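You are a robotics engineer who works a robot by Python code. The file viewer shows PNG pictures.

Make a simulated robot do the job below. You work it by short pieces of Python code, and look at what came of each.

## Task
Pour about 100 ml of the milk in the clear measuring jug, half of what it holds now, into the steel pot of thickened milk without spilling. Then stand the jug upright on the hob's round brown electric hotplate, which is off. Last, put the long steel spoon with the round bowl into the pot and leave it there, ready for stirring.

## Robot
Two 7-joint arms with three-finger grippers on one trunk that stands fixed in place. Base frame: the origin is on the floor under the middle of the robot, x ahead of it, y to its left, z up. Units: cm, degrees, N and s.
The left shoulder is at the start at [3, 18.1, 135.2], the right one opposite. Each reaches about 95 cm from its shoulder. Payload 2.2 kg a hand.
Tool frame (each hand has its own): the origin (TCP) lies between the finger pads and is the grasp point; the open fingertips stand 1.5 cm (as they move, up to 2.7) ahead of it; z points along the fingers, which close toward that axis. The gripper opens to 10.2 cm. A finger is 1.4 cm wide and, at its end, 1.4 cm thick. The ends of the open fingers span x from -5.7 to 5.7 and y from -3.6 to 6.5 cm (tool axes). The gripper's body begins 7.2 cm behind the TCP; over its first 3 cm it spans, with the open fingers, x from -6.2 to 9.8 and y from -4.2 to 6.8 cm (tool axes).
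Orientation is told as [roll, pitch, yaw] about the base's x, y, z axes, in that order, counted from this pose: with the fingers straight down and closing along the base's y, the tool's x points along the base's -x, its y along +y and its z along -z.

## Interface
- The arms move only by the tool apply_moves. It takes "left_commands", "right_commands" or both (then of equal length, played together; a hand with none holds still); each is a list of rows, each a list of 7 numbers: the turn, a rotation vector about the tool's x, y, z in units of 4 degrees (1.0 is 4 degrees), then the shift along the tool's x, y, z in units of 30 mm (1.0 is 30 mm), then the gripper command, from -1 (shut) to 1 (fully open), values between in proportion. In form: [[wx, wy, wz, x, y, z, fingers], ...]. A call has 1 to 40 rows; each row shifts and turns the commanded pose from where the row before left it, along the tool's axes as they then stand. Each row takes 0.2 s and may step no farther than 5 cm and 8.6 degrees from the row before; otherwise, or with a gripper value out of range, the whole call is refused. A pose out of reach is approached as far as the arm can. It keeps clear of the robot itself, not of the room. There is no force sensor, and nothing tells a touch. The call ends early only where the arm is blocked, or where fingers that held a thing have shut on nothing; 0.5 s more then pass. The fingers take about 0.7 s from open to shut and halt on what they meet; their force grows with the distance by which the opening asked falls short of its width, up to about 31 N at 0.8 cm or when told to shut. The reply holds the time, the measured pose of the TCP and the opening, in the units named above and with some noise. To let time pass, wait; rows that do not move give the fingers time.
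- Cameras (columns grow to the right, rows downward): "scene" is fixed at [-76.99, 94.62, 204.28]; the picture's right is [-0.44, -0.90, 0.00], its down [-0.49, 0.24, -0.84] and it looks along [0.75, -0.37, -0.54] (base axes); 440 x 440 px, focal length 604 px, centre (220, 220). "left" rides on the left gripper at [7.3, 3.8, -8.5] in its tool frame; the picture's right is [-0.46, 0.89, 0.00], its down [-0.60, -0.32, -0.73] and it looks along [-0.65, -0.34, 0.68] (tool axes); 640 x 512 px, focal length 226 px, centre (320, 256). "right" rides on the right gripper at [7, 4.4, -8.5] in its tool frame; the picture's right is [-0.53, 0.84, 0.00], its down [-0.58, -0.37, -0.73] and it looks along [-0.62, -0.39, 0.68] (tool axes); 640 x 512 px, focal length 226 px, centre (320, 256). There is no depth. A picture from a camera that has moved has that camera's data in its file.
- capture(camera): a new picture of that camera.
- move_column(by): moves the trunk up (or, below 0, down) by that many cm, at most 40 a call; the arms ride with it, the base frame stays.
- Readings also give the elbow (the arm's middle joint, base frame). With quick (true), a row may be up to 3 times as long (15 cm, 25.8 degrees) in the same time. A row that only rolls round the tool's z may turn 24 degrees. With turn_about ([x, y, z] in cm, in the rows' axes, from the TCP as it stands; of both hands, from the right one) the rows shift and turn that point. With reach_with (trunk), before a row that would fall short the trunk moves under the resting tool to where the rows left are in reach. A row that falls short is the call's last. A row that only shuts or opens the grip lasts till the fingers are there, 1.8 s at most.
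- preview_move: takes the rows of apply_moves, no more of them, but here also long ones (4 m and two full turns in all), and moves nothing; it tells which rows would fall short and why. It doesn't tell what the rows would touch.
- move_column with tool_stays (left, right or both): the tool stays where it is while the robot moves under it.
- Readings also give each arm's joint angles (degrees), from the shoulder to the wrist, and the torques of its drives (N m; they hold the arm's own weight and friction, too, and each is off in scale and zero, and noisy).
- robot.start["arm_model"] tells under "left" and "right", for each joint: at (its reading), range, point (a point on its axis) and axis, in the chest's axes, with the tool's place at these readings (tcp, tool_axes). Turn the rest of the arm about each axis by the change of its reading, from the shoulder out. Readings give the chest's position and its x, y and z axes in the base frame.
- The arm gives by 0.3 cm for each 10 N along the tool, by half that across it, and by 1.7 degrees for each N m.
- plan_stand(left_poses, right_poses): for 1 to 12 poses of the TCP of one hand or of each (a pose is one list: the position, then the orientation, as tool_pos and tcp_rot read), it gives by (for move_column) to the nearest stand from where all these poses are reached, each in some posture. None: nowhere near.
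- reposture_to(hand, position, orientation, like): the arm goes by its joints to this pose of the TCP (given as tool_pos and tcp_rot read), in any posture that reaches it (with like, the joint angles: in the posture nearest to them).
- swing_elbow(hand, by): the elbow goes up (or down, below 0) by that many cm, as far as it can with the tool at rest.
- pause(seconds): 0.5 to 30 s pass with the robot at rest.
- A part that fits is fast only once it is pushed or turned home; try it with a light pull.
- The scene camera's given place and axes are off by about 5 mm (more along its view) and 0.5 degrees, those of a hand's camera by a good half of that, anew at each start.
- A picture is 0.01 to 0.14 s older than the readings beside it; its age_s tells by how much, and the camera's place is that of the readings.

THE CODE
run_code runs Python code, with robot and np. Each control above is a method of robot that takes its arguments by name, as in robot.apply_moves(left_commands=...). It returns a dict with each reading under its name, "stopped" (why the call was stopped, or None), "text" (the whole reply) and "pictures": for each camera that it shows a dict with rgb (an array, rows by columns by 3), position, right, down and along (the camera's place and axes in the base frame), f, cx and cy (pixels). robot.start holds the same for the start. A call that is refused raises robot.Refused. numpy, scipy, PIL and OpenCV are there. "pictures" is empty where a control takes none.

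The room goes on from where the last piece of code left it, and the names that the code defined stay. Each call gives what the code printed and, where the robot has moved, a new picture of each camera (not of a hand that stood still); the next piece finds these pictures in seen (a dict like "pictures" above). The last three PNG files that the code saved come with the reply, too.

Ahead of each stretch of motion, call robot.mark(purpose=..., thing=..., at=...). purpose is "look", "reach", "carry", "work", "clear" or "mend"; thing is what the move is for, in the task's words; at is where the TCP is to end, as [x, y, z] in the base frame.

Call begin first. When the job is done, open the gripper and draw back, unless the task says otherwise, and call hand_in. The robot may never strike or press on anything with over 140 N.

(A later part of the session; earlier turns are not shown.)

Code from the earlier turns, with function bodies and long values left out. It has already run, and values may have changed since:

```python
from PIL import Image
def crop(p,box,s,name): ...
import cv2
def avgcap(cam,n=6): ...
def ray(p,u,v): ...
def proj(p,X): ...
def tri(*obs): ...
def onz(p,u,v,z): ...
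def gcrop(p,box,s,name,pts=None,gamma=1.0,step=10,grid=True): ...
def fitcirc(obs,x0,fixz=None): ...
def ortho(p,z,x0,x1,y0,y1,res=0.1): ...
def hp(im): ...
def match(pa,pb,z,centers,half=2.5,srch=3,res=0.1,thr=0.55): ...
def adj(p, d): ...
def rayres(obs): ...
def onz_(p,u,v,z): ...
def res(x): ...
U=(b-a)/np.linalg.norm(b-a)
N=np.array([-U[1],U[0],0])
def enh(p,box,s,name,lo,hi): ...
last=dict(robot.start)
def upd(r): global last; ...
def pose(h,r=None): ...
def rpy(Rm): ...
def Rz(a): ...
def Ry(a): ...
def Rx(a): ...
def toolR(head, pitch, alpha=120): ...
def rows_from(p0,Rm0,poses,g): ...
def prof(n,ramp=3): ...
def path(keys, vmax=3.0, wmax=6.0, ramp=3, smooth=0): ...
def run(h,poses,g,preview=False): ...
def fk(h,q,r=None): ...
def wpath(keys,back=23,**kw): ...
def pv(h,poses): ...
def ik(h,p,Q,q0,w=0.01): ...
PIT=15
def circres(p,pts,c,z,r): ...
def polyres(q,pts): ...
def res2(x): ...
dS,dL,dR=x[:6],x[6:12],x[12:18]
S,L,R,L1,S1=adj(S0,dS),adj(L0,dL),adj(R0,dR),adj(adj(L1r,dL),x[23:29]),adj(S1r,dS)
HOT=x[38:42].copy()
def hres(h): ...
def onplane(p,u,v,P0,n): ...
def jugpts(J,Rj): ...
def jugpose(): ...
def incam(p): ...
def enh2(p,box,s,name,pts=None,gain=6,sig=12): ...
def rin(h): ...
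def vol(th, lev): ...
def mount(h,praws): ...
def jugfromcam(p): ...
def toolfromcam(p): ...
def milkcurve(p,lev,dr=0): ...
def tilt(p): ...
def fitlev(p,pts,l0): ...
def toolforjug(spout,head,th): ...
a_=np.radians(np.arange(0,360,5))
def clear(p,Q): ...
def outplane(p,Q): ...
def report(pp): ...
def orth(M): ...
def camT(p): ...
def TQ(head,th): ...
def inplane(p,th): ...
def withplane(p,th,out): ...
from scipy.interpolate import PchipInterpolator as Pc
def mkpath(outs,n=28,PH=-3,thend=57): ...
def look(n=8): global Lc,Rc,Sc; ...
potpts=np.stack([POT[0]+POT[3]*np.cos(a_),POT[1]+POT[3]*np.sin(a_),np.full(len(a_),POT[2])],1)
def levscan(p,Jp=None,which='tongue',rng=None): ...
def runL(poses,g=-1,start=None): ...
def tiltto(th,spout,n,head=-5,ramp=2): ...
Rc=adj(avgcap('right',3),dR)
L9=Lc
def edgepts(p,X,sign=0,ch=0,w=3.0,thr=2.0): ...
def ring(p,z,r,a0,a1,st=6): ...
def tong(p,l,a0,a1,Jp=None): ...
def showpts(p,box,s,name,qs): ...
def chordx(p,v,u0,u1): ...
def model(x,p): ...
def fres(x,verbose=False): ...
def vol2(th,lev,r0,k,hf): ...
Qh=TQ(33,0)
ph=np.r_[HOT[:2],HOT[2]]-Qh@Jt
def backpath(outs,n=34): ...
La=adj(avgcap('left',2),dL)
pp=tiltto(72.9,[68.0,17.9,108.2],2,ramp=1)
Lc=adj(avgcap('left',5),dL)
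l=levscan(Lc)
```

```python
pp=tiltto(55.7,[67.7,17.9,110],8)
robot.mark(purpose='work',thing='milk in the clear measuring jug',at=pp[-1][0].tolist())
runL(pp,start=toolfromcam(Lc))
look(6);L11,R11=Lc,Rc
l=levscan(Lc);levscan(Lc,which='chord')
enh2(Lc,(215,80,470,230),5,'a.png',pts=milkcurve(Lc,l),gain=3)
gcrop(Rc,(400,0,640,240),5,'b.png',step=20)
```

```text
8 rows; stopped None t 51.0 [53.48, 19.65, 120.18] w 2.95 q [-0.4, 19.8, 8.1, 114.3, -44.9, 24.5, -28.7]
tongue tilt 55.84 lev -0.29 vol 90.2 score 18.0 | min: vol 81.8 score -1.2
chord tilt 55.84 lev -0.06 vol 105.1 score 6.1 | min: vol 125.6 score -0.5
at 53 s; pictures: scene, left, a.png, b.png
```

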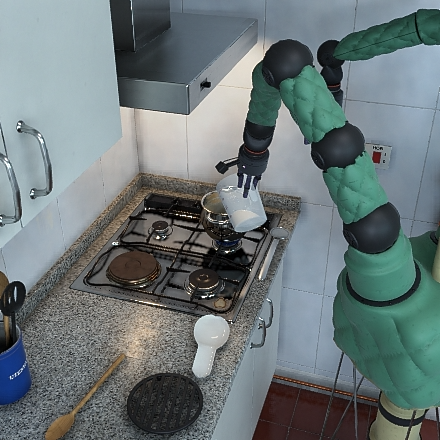

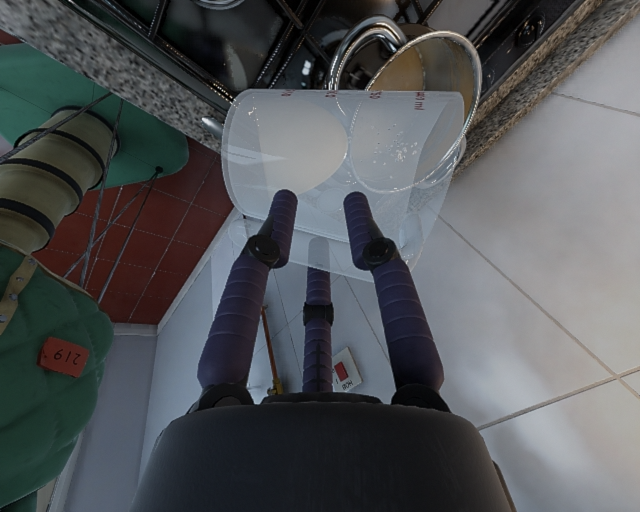

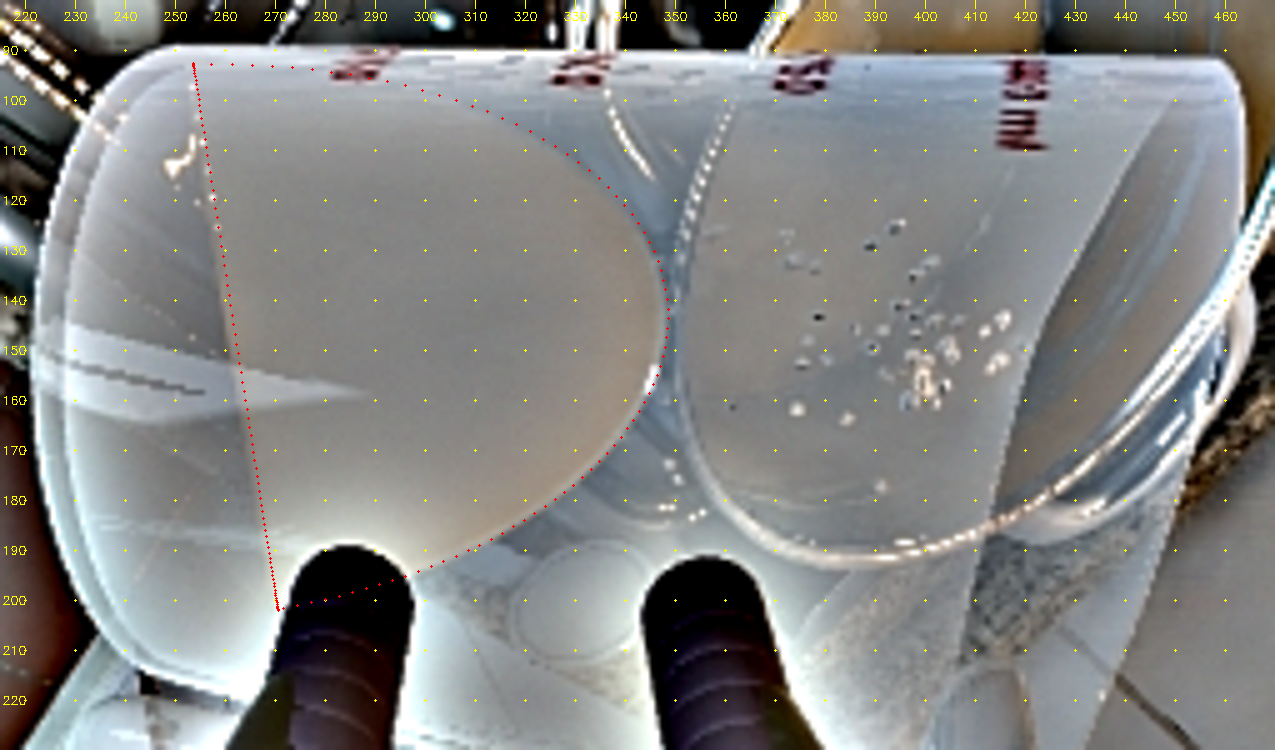

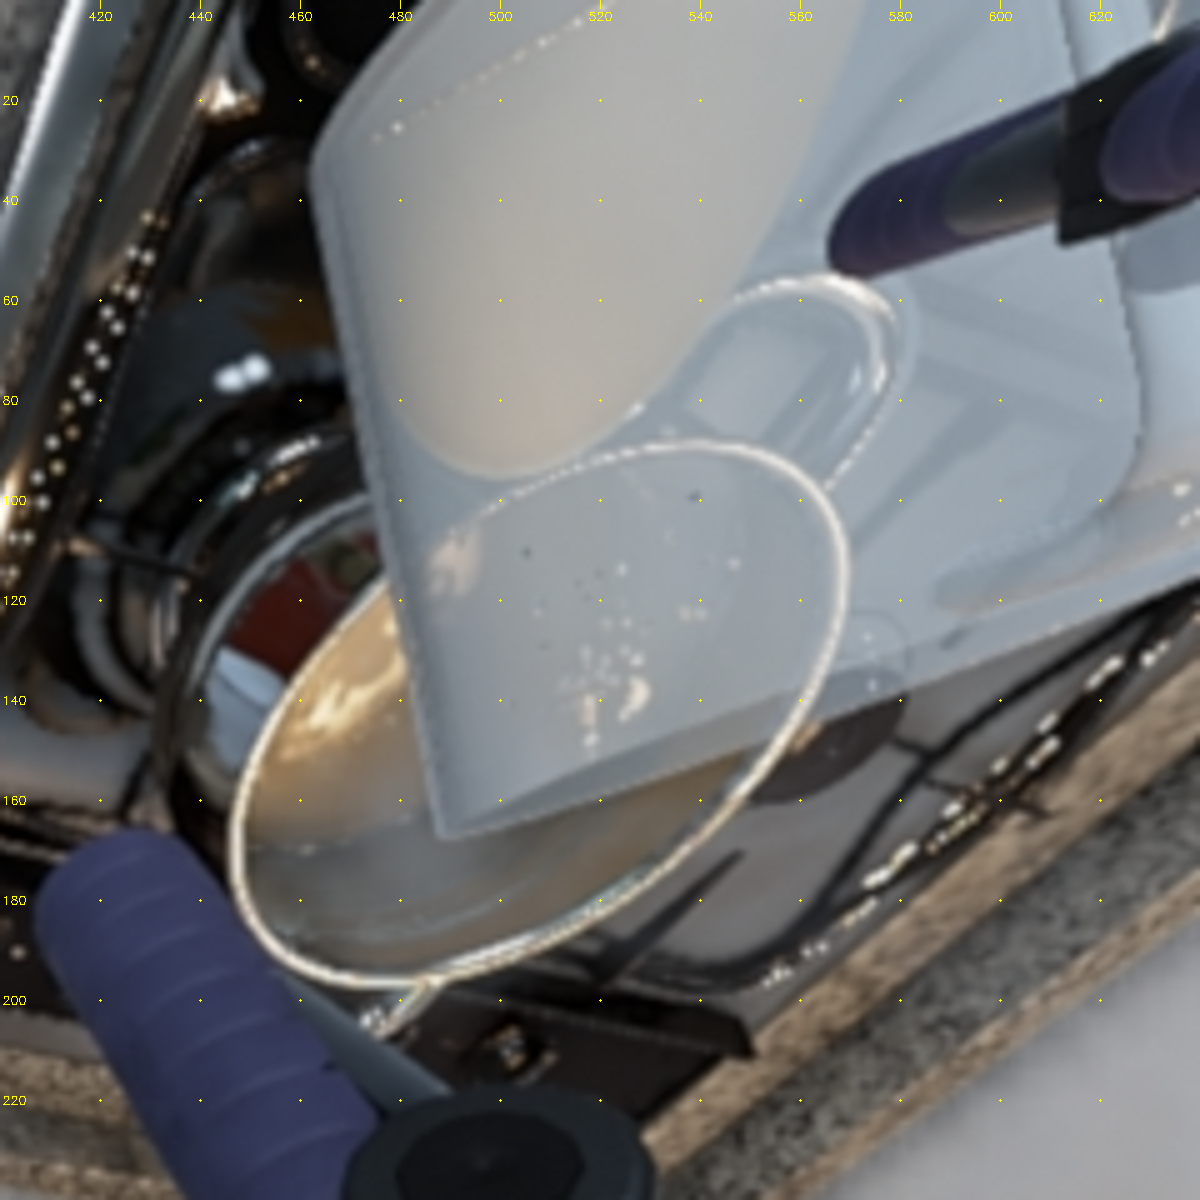

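```python
pc,Qc=toolfromcam(Lc)
def backpath(outs,n=28):
    ss=[0,0.11,0.24,0.39,0.53,0.69,0.85,1]
    Pp=Pc(ss,np.array([pc,[52.3,22.3,121.4],[51.2,26.5,121.4],[51,32,120.3],[52.5,37.5,118.],[56,42.5,113.5],ph+[-0.8,-0.5,8],ph+[0,0,2.5]]))
    Th=Pc(ss,[tilt(Lc),50.5,42,31,20,8,1,0]);Ou=Pc(ss,[outplane(pc,Qc)]+outs+[outplane(ph+[0,0,2.5],Qh)])
    return [withplane(Pp(min(s_,1)),float(Th(min(s_,1))),float(Ou(min(s_,1)))) for s_ in prof(n)]
pp=backpath([11,1.8,-5,-6,-3.5,0])
print(pv('left',pp+[(ph,Qh),(ph-8*Qh[:,2],Qh)])['text']);report(pp)
```

```text
every row is in reach
[ 53.36  19.82 120.48] [ 0.  55.5 -6.4] clr 2.3 out 16.3 hood 14.8 rh 23.6 [  0.  20.   8. 115. -44.  24. -32.]
[ 53.13  20.28 120.77] [ 0.  54.6 -7.8] clr 2.5 out 15.3 hood 14.7 rh 24.4 [  1.  19.   7. 116. -43.  23. -34.]
[ 52.76  21.09 121.16] [ 0.  53.  -9.8] clr 2.9 out 13.6 hood 14.5 rh 25.7 [  3.  18.   7. 117. -43.  20. -38.]
[ 52.36  22.11 121.39] [  0.   50.9 -11.5] clr 3.0 out 11.4 hood 14.3 rh 27.3 [  5.  16.   7. 119. -42.  17. -42.]
[ 51.97  23.26 121.4 ] [  0.   48.6 -12.9] clr 3.0 out 8.8 hood 14.3 rh 29.1 [  7.  15.   6. 121. -41.  13. -46.]
[ 51.56  24.54 121.4 ] [  0.  46. -14.] clr 3.1 out 5.8 hood 14.4 rh 31.1 [ 10.  14.   5. 124. -39.   9. -52.]
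[ 51.27  25.89 121.4 ] [  0.   43.2 -13.9] clr 3.3 out 2.9 hood 14.5 rh 32.9 [ 13.  14.   3. 126. -37.   5. -56.]
[ 51.15  27.26 121.36] [  0.   40.5 -12.5] clr 3.5 out 0.6 hood 14.8 rh 34.5 [ 15.  12.   6. 126. -38.   1. -56.]
[ 51.08  28.69 121.15] [  0.   37.6 -10.6] clr 3.5 out -1.7 hood 15.4 rh 35.9 [ 18.   7.  14. 123. -34.  -3. -60.]
[ 51.02  30.16 120.8 ] [ 0.  34.7 -8. ] clr 3.7 out -3.6 hood 16.2 rh 37.2 [ 20.   5.  19. 121. -29.  -8. -66.]
[ 51.    31.66 120.39] [ 0.  31.7 -4.5] clr 4.2 out -4.9 hood 17.3 rh 38.2 [ 23.   3.  22. 121. -23. -13. -71.]
[ 51.11  33.2  119.94] [ 0.  28.6 -0.4] clr 4.7 out -5.4 hood 18.5 rh 38.9 [ 24.   3.  25. 120. -17. -18. -75.]
[ 51.5   34.82 119.33] [-0.  25.5  3.6] clr 5.4 out -5.7 hood 19.7 rh 39.5 [ 26.   4.  27. 120. -14. -24. -77.]
[ 52.06  36.4  118.6 ] [-0.  22.3  7.2] clr 6.4 out -5.9 hood 21.0 rh 39.9 [ 28.   6.  28. 118. -12. -30. -77.]
[ 52.65  37.84 117.79] [ 0.  19.2 10.5] clr 7.6 out -6.0 hood 22.4 rh 40.1 [ 29.   8.  30. 117. -10. -36. -78.]
[ 53.4   39.21 116.8 ] [-0.  16.  13.8] clr 8.8 out -5.6 hood 24.1 rh 40.1 [ 30.  10.  32. 115.  -8. -42. -78.]
[ 54.3   40.51 115.66] [ 0.  12.9 17. ] clr 10.3 out -4.9 hood 25.9 rh 40.0 [ 30.  13.  33. 112.  -7. -48. -78.]
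[ 55.27  41.69 114.45] [-0.   9.9 19.8] clr 11.8 out -4.1 hood 27.7 rh 39.7 [ 31.  17.  34. 108.  -5. -53. -78.]
[ 56.19  42.7  113.25] [ 0.   7.5 22.1] clr 13.2 out -3.3 hood 29.5 rh 39.5 [ 31.  20.  35. 105.  -4. -57. -78.]
[ 57.23  43.67 112.06] [ 0.   5.3 24.1] clr 14.6 out -2.5 hood 31.2 rh 39.4 [ 31.  24.  36. 102.  -3. -60. -78.]
[ 58.31  44.56 110.84] [ 0.   3.3 26. ] clr 15.9 out -1.7 hood 32.9 rh 39.2 [ 32.  28.  36.  98.  -2. -63. -78.]
[ 59.21  45.25 109.57] [ 0.   1.7 27.6] clr 17.0 out -0.7 hood 34.5 rh 39.0 [ 32.  31.  36.  94.  -1. -65. -78.]
[ 59.73  45.61 108.25] [ 0.   0.9 28.9] clr 17.6 out 0.2 hood 36.0 rh 38.7 [ 32.  34.  36.  92.   0. -66. -78.]
[ 60.04  45.81 106.87] [ 0.   0.5 30.1] clr 17.9 out 1.1 hood 37.5 rh 38.4 [ 32.  37.  36.  89.   1. -67. -78.]
[ 60.29  45.96 105.42] [ 0.   0.2 31.2] clr 18.2 out 2.0 hood 39.0 rh 38.0 [ 32.  40.  36.  87.   2. -68. -78.]
[ 60.43  46.04 104.12] [ 0.   0.  32.2] clr 18.4 out 2.8 hood 40.4 rh 37.7 [ 32.  42.  36.  85.   3. -69. -78.]
[ 60.46  46.06 103.3 ] [ 0.   0.  32.8] clr 18.4 out 3.3 hood 41.2 rh 37.5 [ 32.  43.  36.  84.   4. -69. -78.]
[ 60.47  46.07 102.99] [ 0.  0. 33.] clr 18.4 out 3.5 hood 41.5 rh 37.4 [ 32.  44.  36.  84.   4. -70. -78.]
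at 53 s; pictures: scene
```

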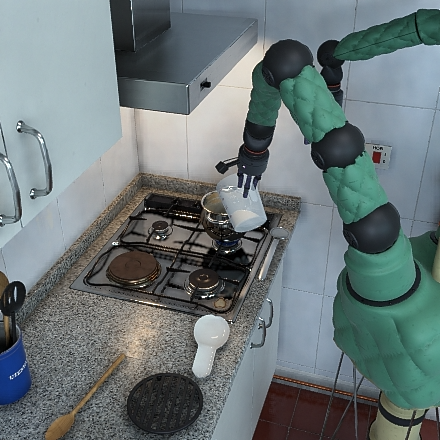

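```python
robot.mark(purpose='carry',thing='clear measuring jug',at=ph.tolist())
runL(pp,start=(pc,Qc))
look(6);L12,R12,S12=Lc,Rc,Sc
J,Rj=jugfromcam(Lc);print(J,tilt(Lc))
hotpts=np.stack([HOT[0]+HOT[3]*np.cos(a_),HOT[1]+HOT[3]*np.sin(a_),np.full(len(a_),HOT[2])],1)
gcrop(Lc,(150,40,480,300),3,'a.png',pts=np.vstack([jugpts(J,Rj),hotpts]),step=20)
gcrop(Sc,(80,190,230,320),7,'b.png',pts=np.vstack([jugpts(J,Rj),hotpts]))
enh2(Lc,(210,80,340,230),7,'c.png',pts=milkcurve(Lc,1.61))
```

```text
28 rows; stopped None t 59.8 [60.6, 46.12, 103.17] w 2.95 q [31.7, 23.0, 81.0, 45.4, 4.3, -55.9, -79.1]
[69.06 50.8  94.83] 0.06714772911094494
at 61 s; pictures: scene, left, a.png, b.png, c.png
```

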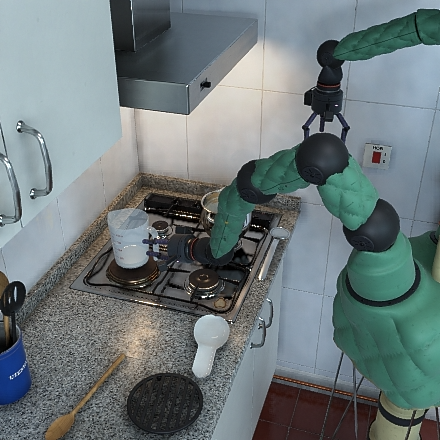

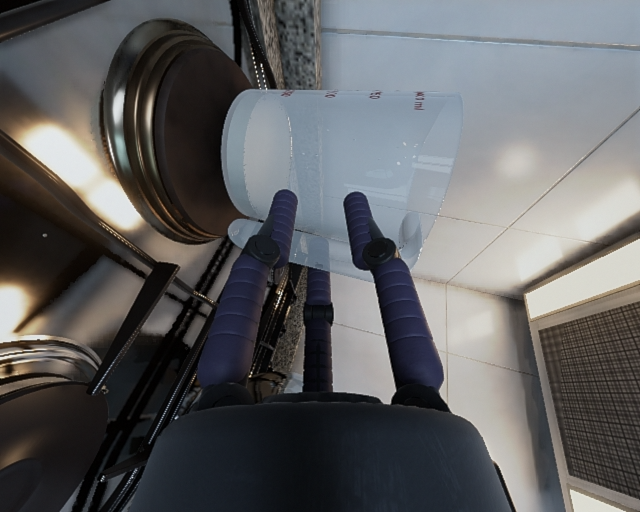

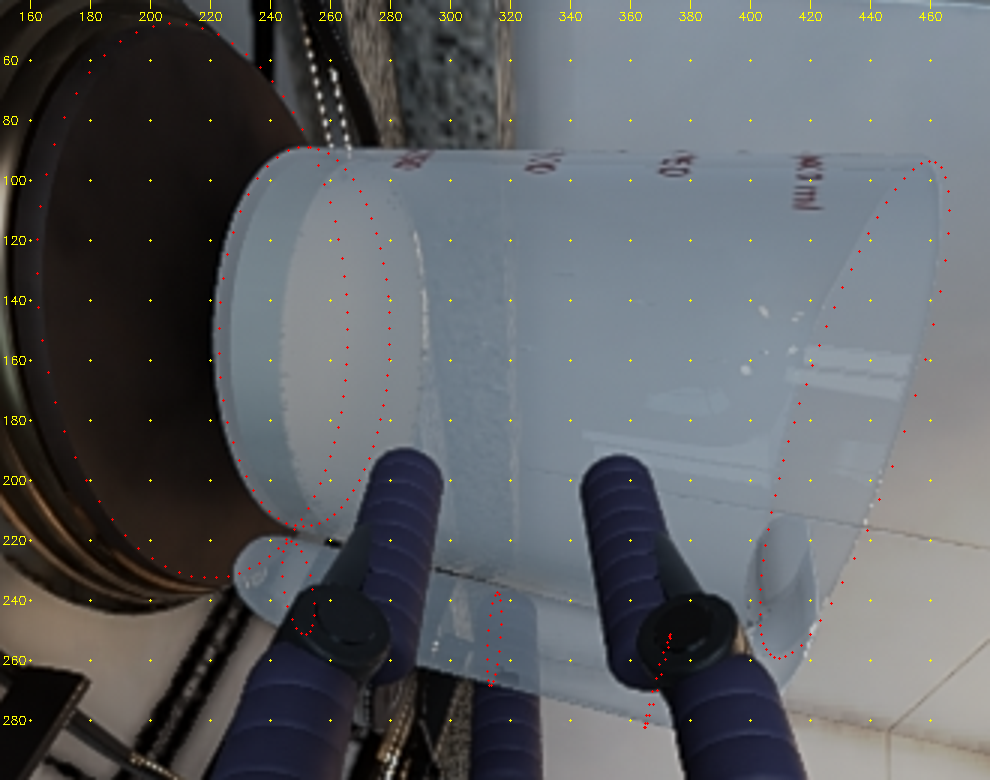

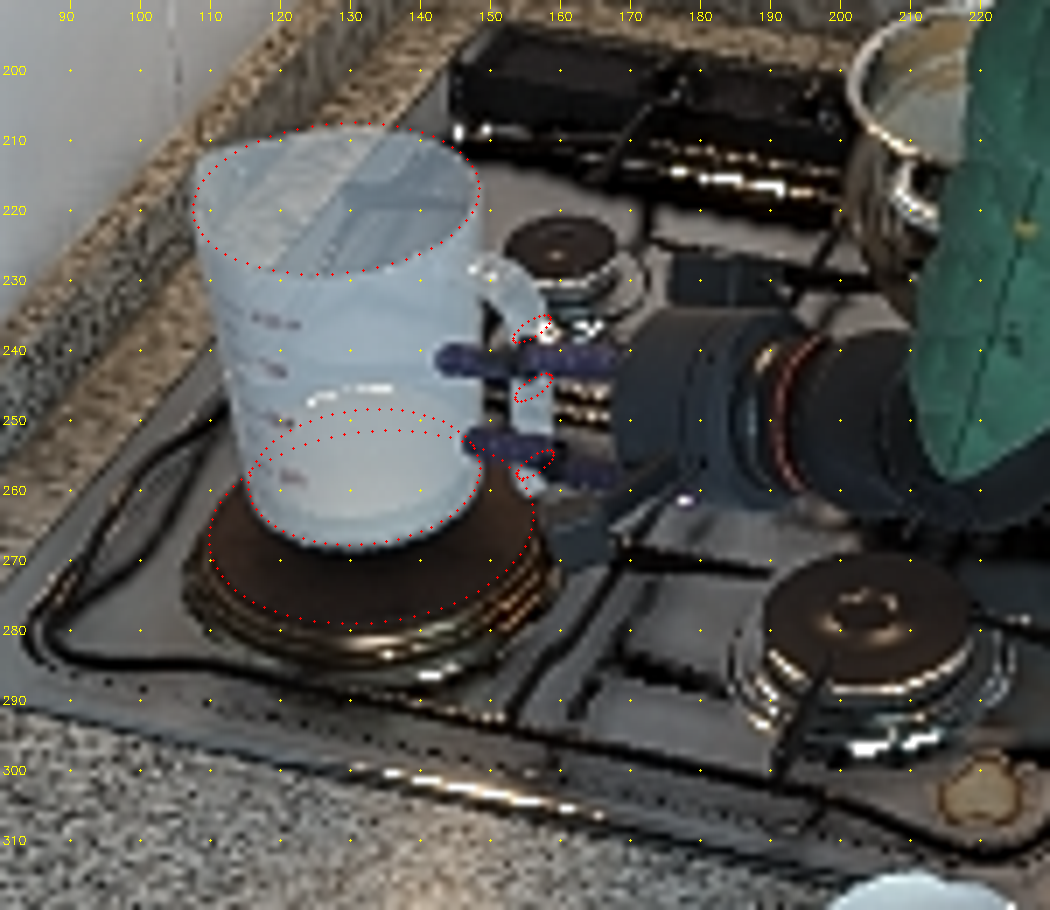

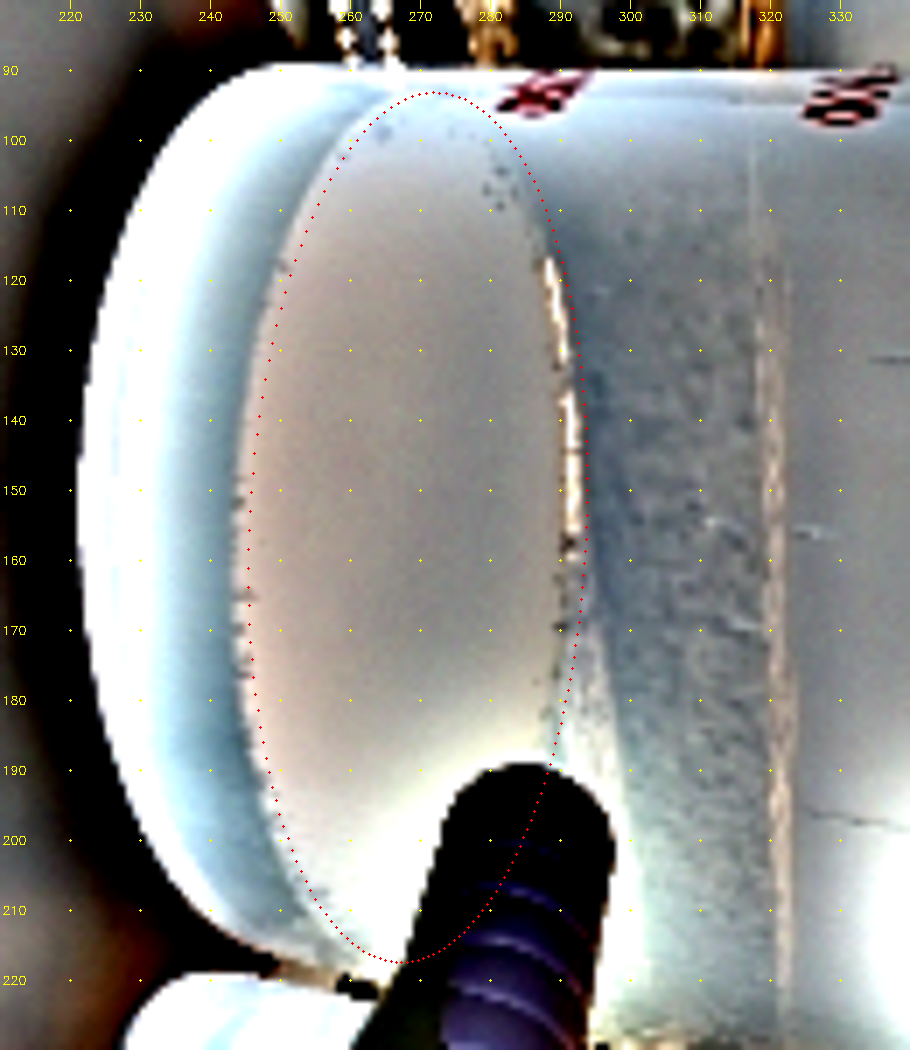

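```python
pc,Qc=toolfromcam(Lc);print(last['left_joint torques'])
tg=pc+[-0.1,0,-2.5]
robot.mark(purpose='carry',thing='clear measuring jug',at=tg.tolist())
runL([(pc+(tg-pc)*k,Qc) for k in (0.2,0.5,0.75,0.92,1)],start=(pc,Qc))
print(last['left_joint torques'])
look(4);J,Rj=jugfromcam(Lc);print(J,tilt(Lc))
gcrop(Lc,(150,40,480,300),3,'a.png',pts=np.vstack([jugpts(J,Rj),hotpts]),step=20,gamma=0.7)
gcrop(Sc,(80,190,230,320),7,'b.png',pts=np.vstack([jugpts(J,Rj),hotpts]))
```

```text
[-6.53, -20.81, -12.29, -6.56, -0.78, -2.27, -0.32]
5 rows; stopped None t 62.4 [60.42, 46.16, 100.85] w 2.95 q [32.7, 28.2, 79.9, 42.4, 2.9, -57.3, -78.4]
[-5.09, -18.84, -11.11, -5.69, -0.62, -1.61, -0.22]
[68.89 50.9  92.81] 0.49136056361148844
at 62 s; pictures: scene, left, a.png, b.png
```

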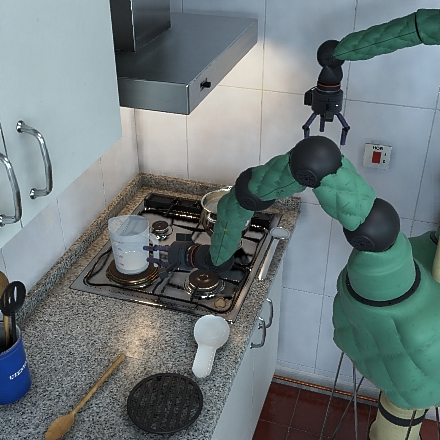

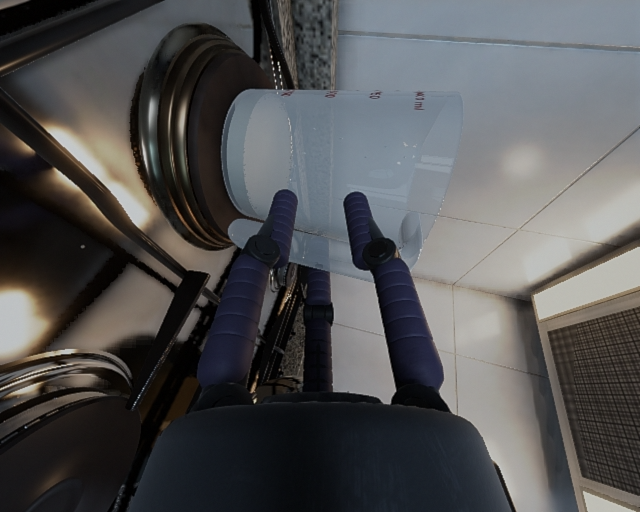

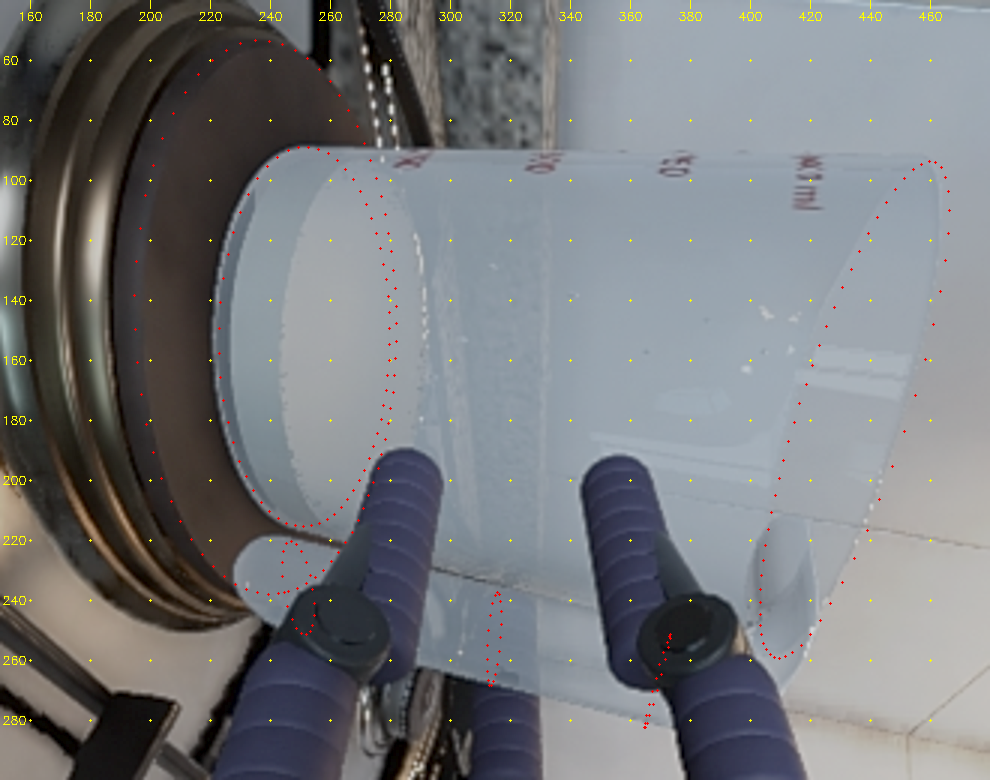

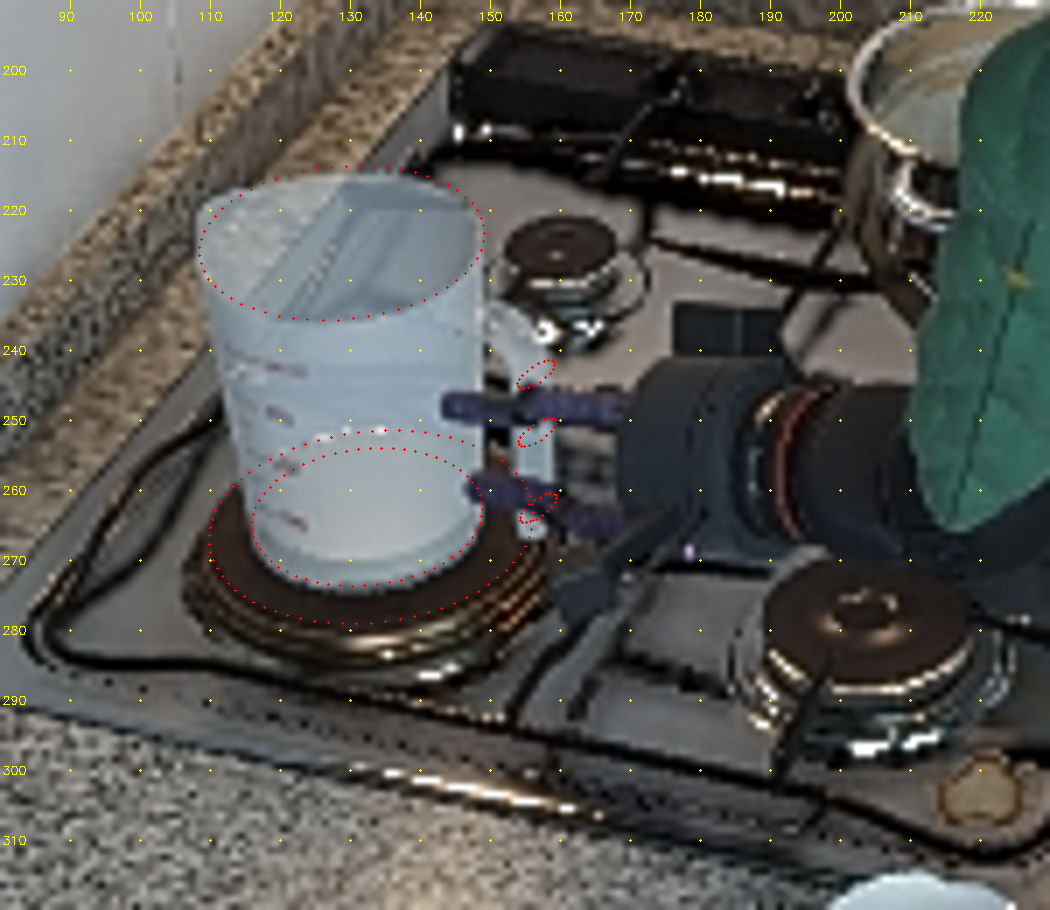

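```python
pc,Qc=toolfromcam(Lc)
pe=np.array([43,43,109.]);Qe=toolR(38,PIT)
pp=[(pc,Qc)]*2+path([(pc,Qc),(pc-6*Qc[:,2],Qc),(pe,Qe)],vmax=3,smooth=1)
print(pv('left',pp)['text'])
robot.mark(purpose='clear',thing='clear measuring jug',at=pe.tolist())
runL(pp,g=np.r_[0.15,0.15,np.linspace(0.15,1,len(pp)-2)],start=(pc,Qc))
look(6);L13,R13,S13=Lc,Rc,Sc
gcrop(Sc,(80,180,310,330),5,'a.png',pts=np.vstack([hotpts]),step=20)
gcrop(Rc,(320,0,640,256),4,'b.png',step=20)
```

```text
every row is in reach
12 rows; stopped None t 65.9 [43.11, 42.81, 108.59] w 10.01 q [37.5, -3.5, 84.8, 87.5, 3.3, -76.5, -76.5]
at 66 s; pictures: scene, left, a.png, b.png
```

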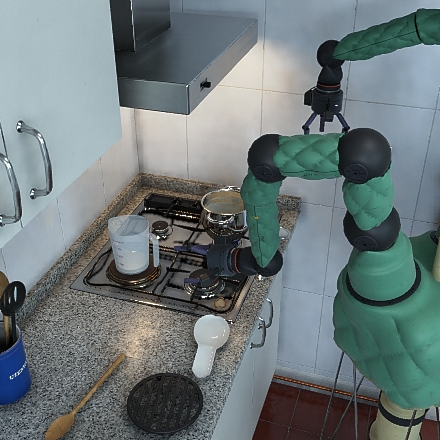

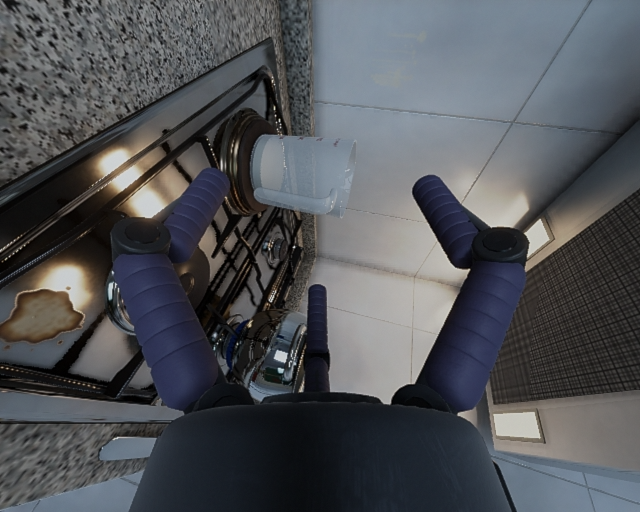

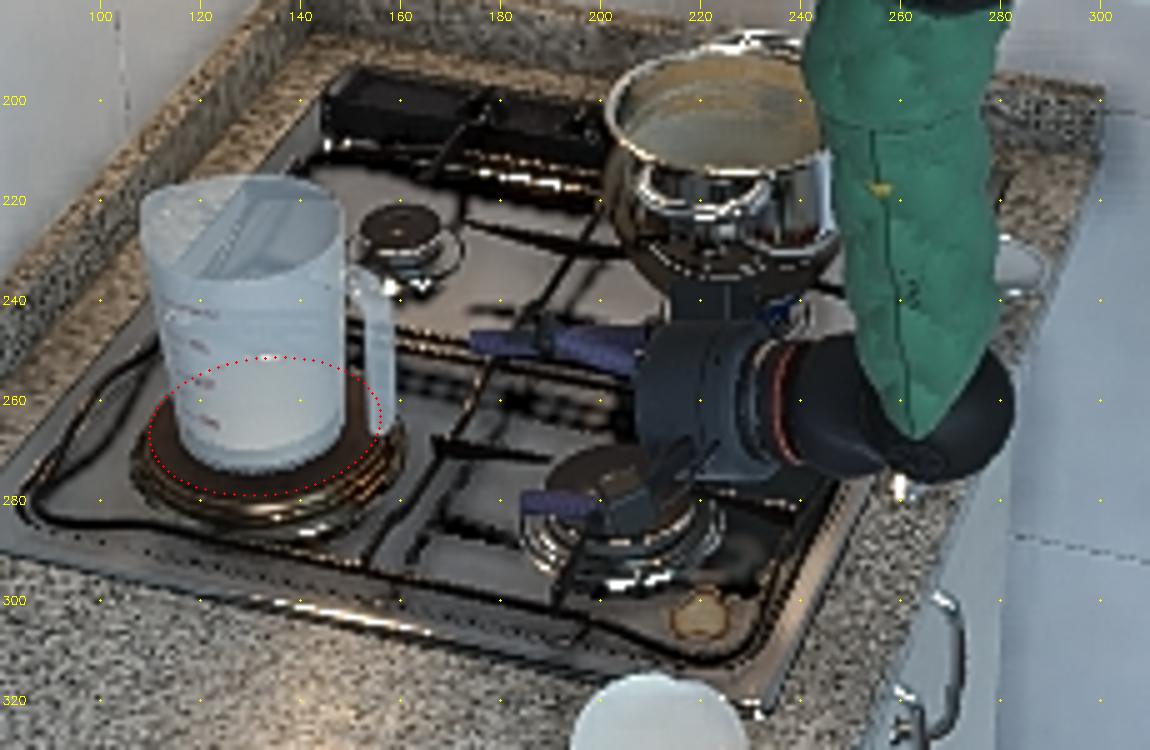

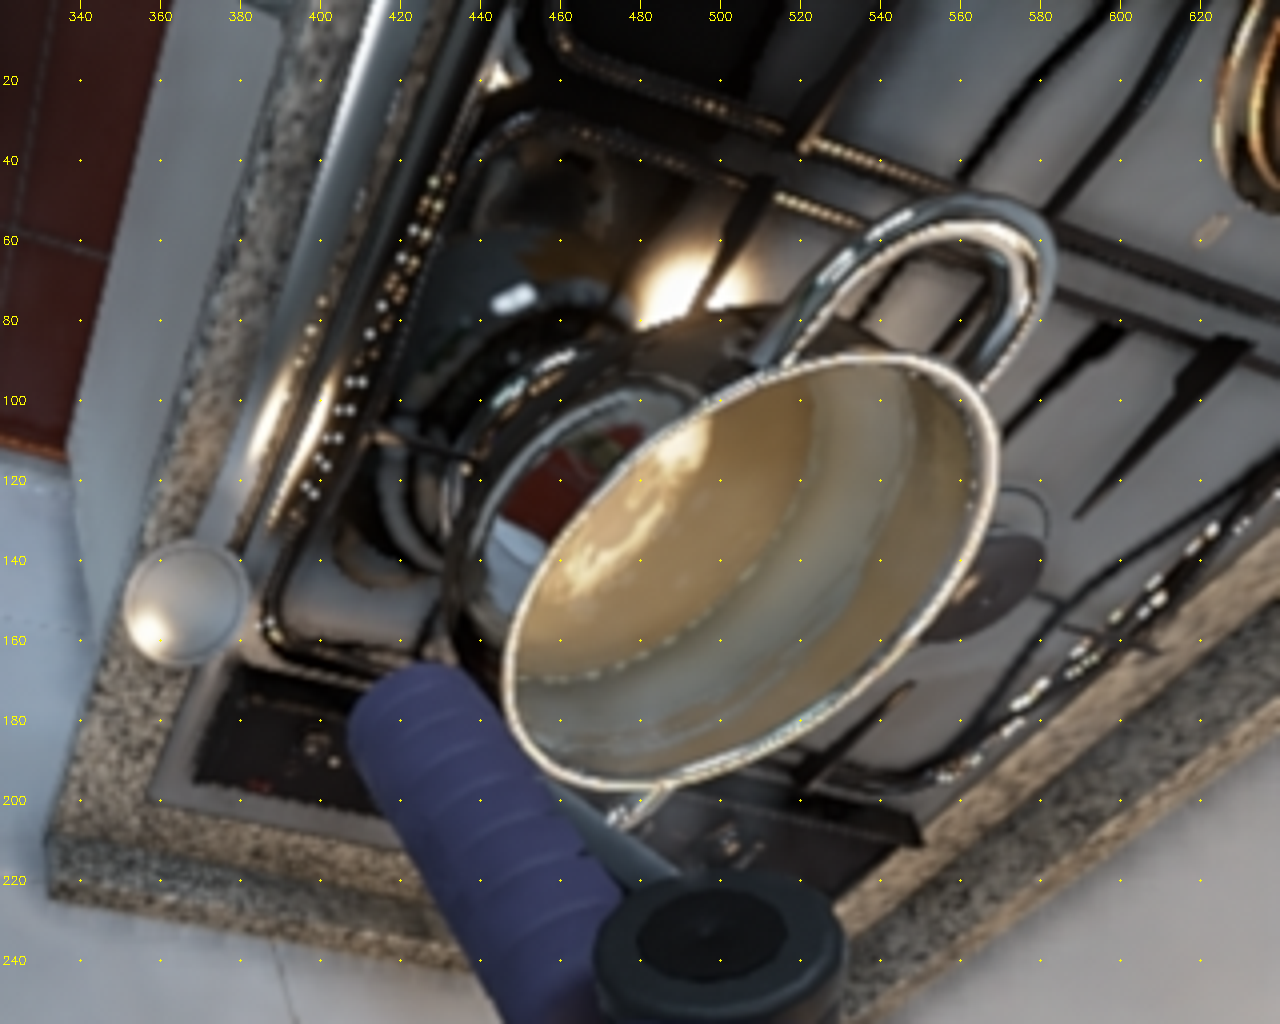

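```python
gcrop(L13,(0,370,200,512),6,'a.png',step=10,gamma=0.8)
gcrop(L13,(200,295,320,415),8,'b.png',step=10,gamma=0.7,pts=potpts)
im=np.hstack([ortho(p_,90.8,42,72,-6,24,0.05) for p_ in (R13,S,L13)]);Image.fromarray(im).save('c.png')
print(tri((S,262,280),(L,247.5,258.7),(L13,104,448)))
print('bowl',tri((S,279.5,233),(L,245,303.5),(R,366.5,150.5),(L11,331,199.5)))
```

```text
(array([46.75, 17.95, 90.29]), [0.03, 0.19, 0.22])
bowl (array([65.54,  0.09, 90.72]), [0.18, 0.18, 0.17, 0.23])
at 66 s; pictures: a.png, b.png, c.png
```

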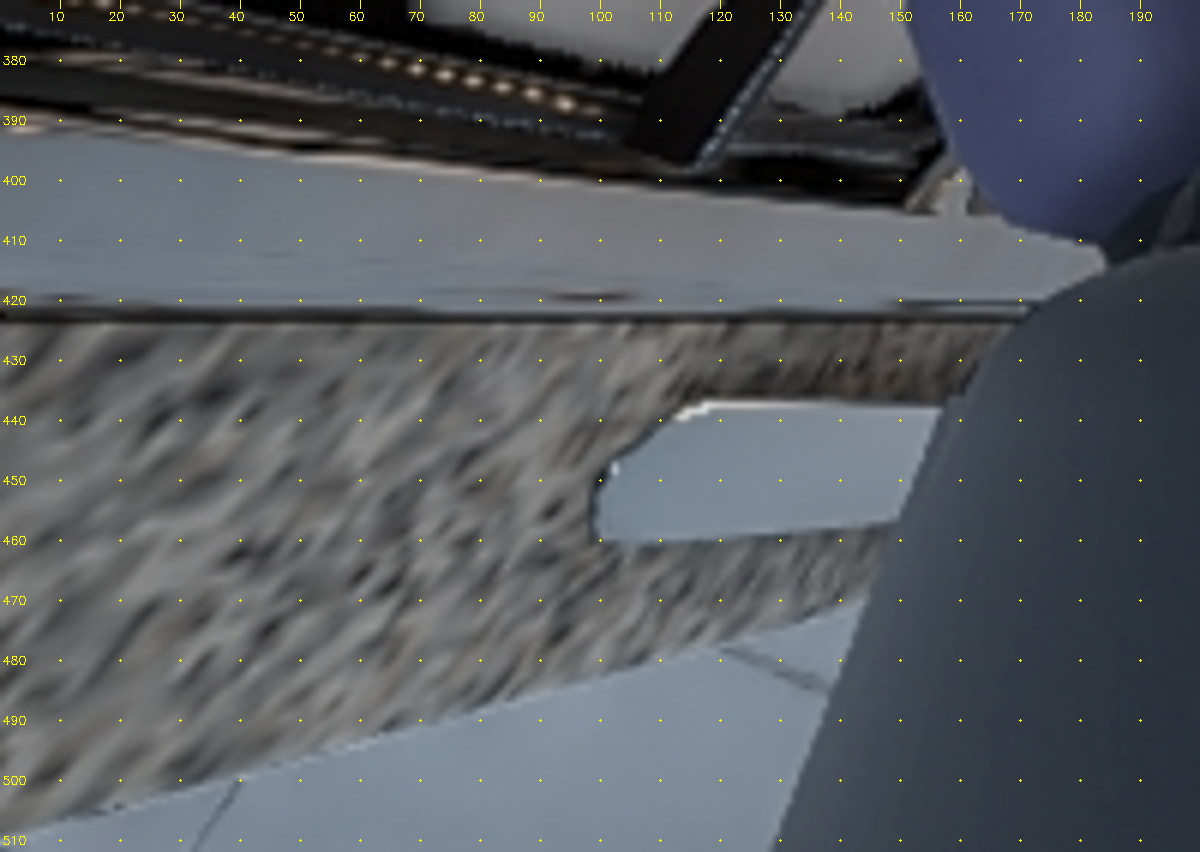

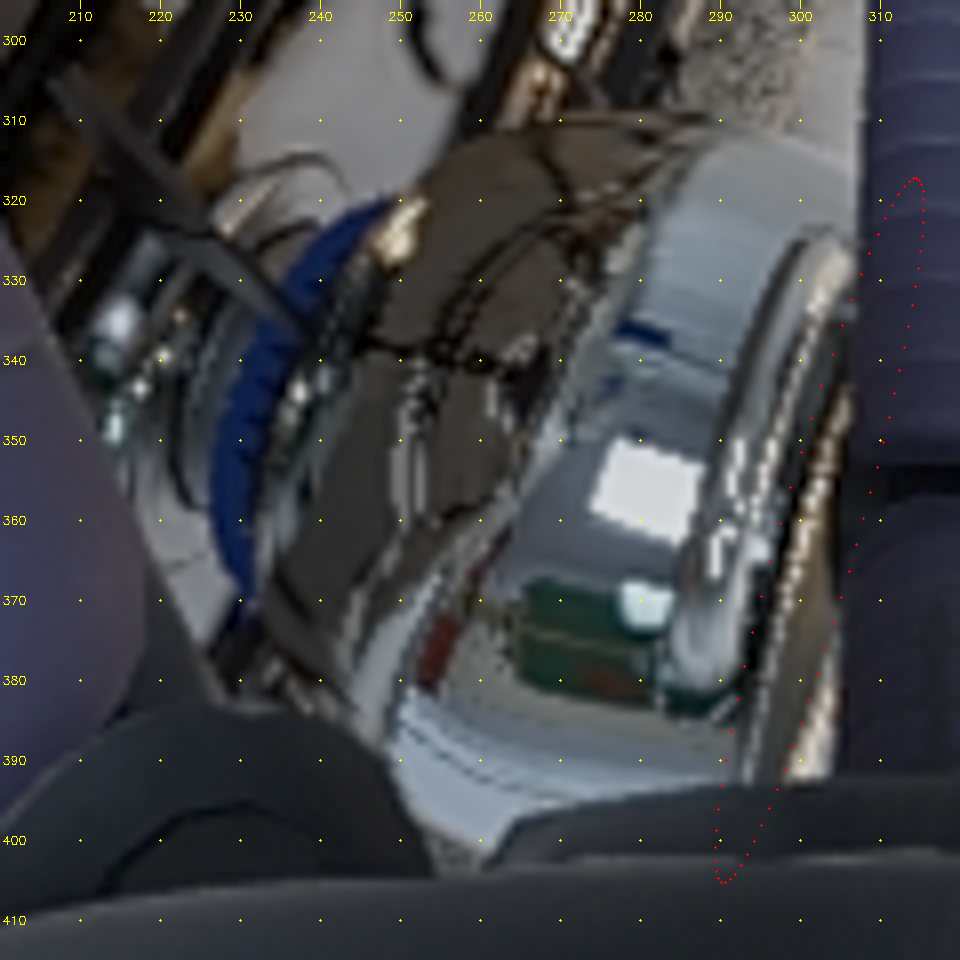

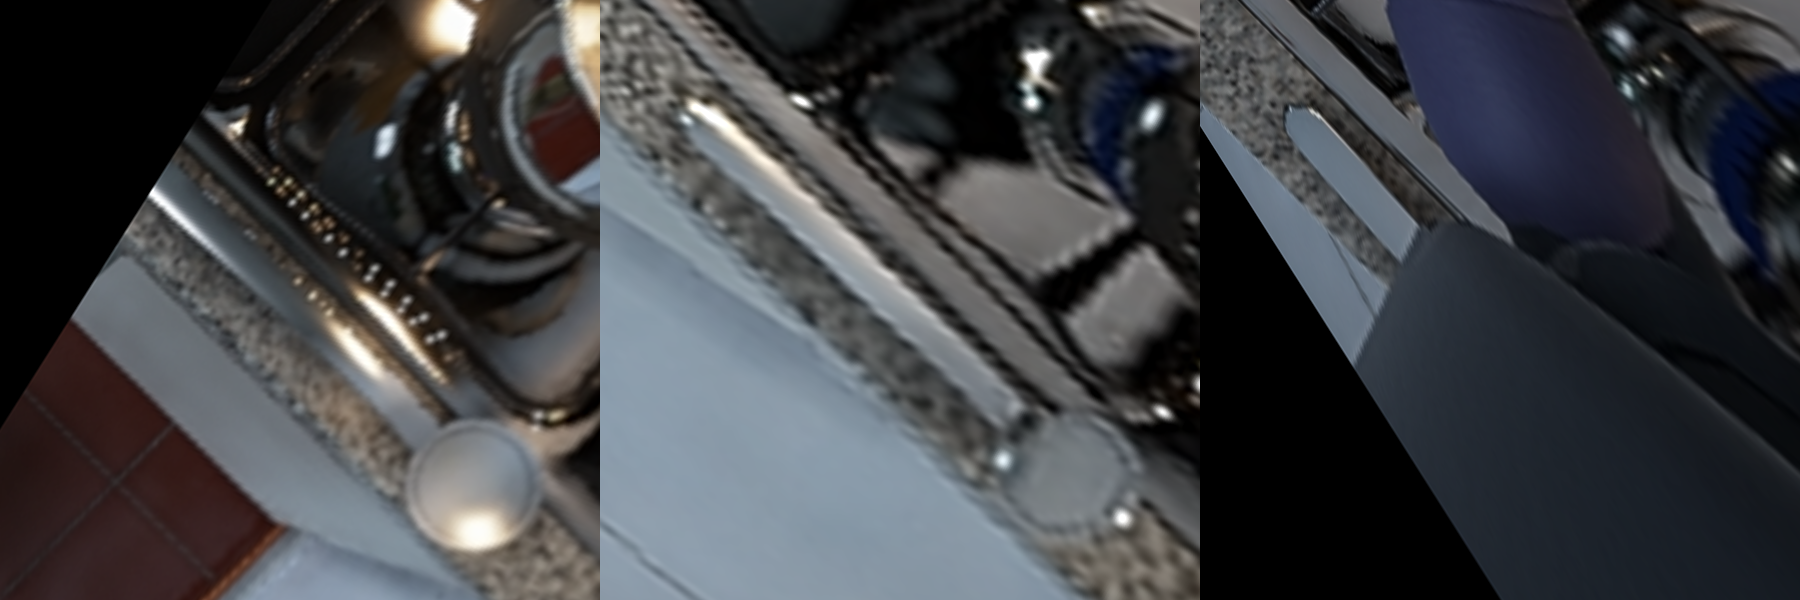

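```python
def orthoUN(p,z,u0,u1,n0,n1,res=0.03):
    Uu,Nn=np.meshgrid(np.arange(u0,u1,res),np.arange(n1,n0,-res));X=Uu.ravel()[:,None]*U+Nn.ravel()[:,None]*N+[0,0,z]
    q=proj(p,X).astype(np.float32)-0.5
    im=cv2.remap(p['rgb'],q[:,0].reshape(Uu.shape),q[:,1].reshape(Uu.shape),cv2.INTER_CUBIC);im=(255*(im/255.)**0.75).astype(np.uint8)
    for u in range(int(u0)+1,int(u1),2):
        cv2.putText(im,str(u),(int((u-u0)/res)-8,10),0,0.35,(255,255,0),1)
        for n in range(int(n0)+1,int(n1)): cv2.circle(im,(int((u-u0)/res),int((n1-n)/res)),1,(255,255,0),-1)
    for n in range(int(n0)+1,int(n1)): cv2.putText(im,str(n),(0,int((n1-n)/res)+4),0,0.35,(255,255,0),1)
    return im
cams=[R,S,L,L13,L11,L9,L1]
for p_ in cams: print(p_['position']@U,p_['position']@N,p_['position'][2])
Image.fromarray(np.vstack([orthoUN(p_,90.35,16,52,41,51) for p_ in cams[:3]])).save('a.png')
Image.fromarray(np.vstack([orthoUN(p_,90.35,16,52,41,51) for p_ in cams[3:6]])).save('b.png')
```

```text
28.726427744648962 32.5126191520342 140.37094520866714
-120.22112800319802 11.339114404844151 203.37694927610488
-36.10754203955841 51.639570465355966 137.02312899061593
-9.693351500813428 53.50939291703724 110.76078831299458
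15.65813635867408 56.452511313028545 128.22972693621662
19.94271000626793 60.43490639899417 130.40878169907535
-16.59833236145765 50.57415472222925 106.43576872572861
at 66 s; pictures: a.png, b.png
```

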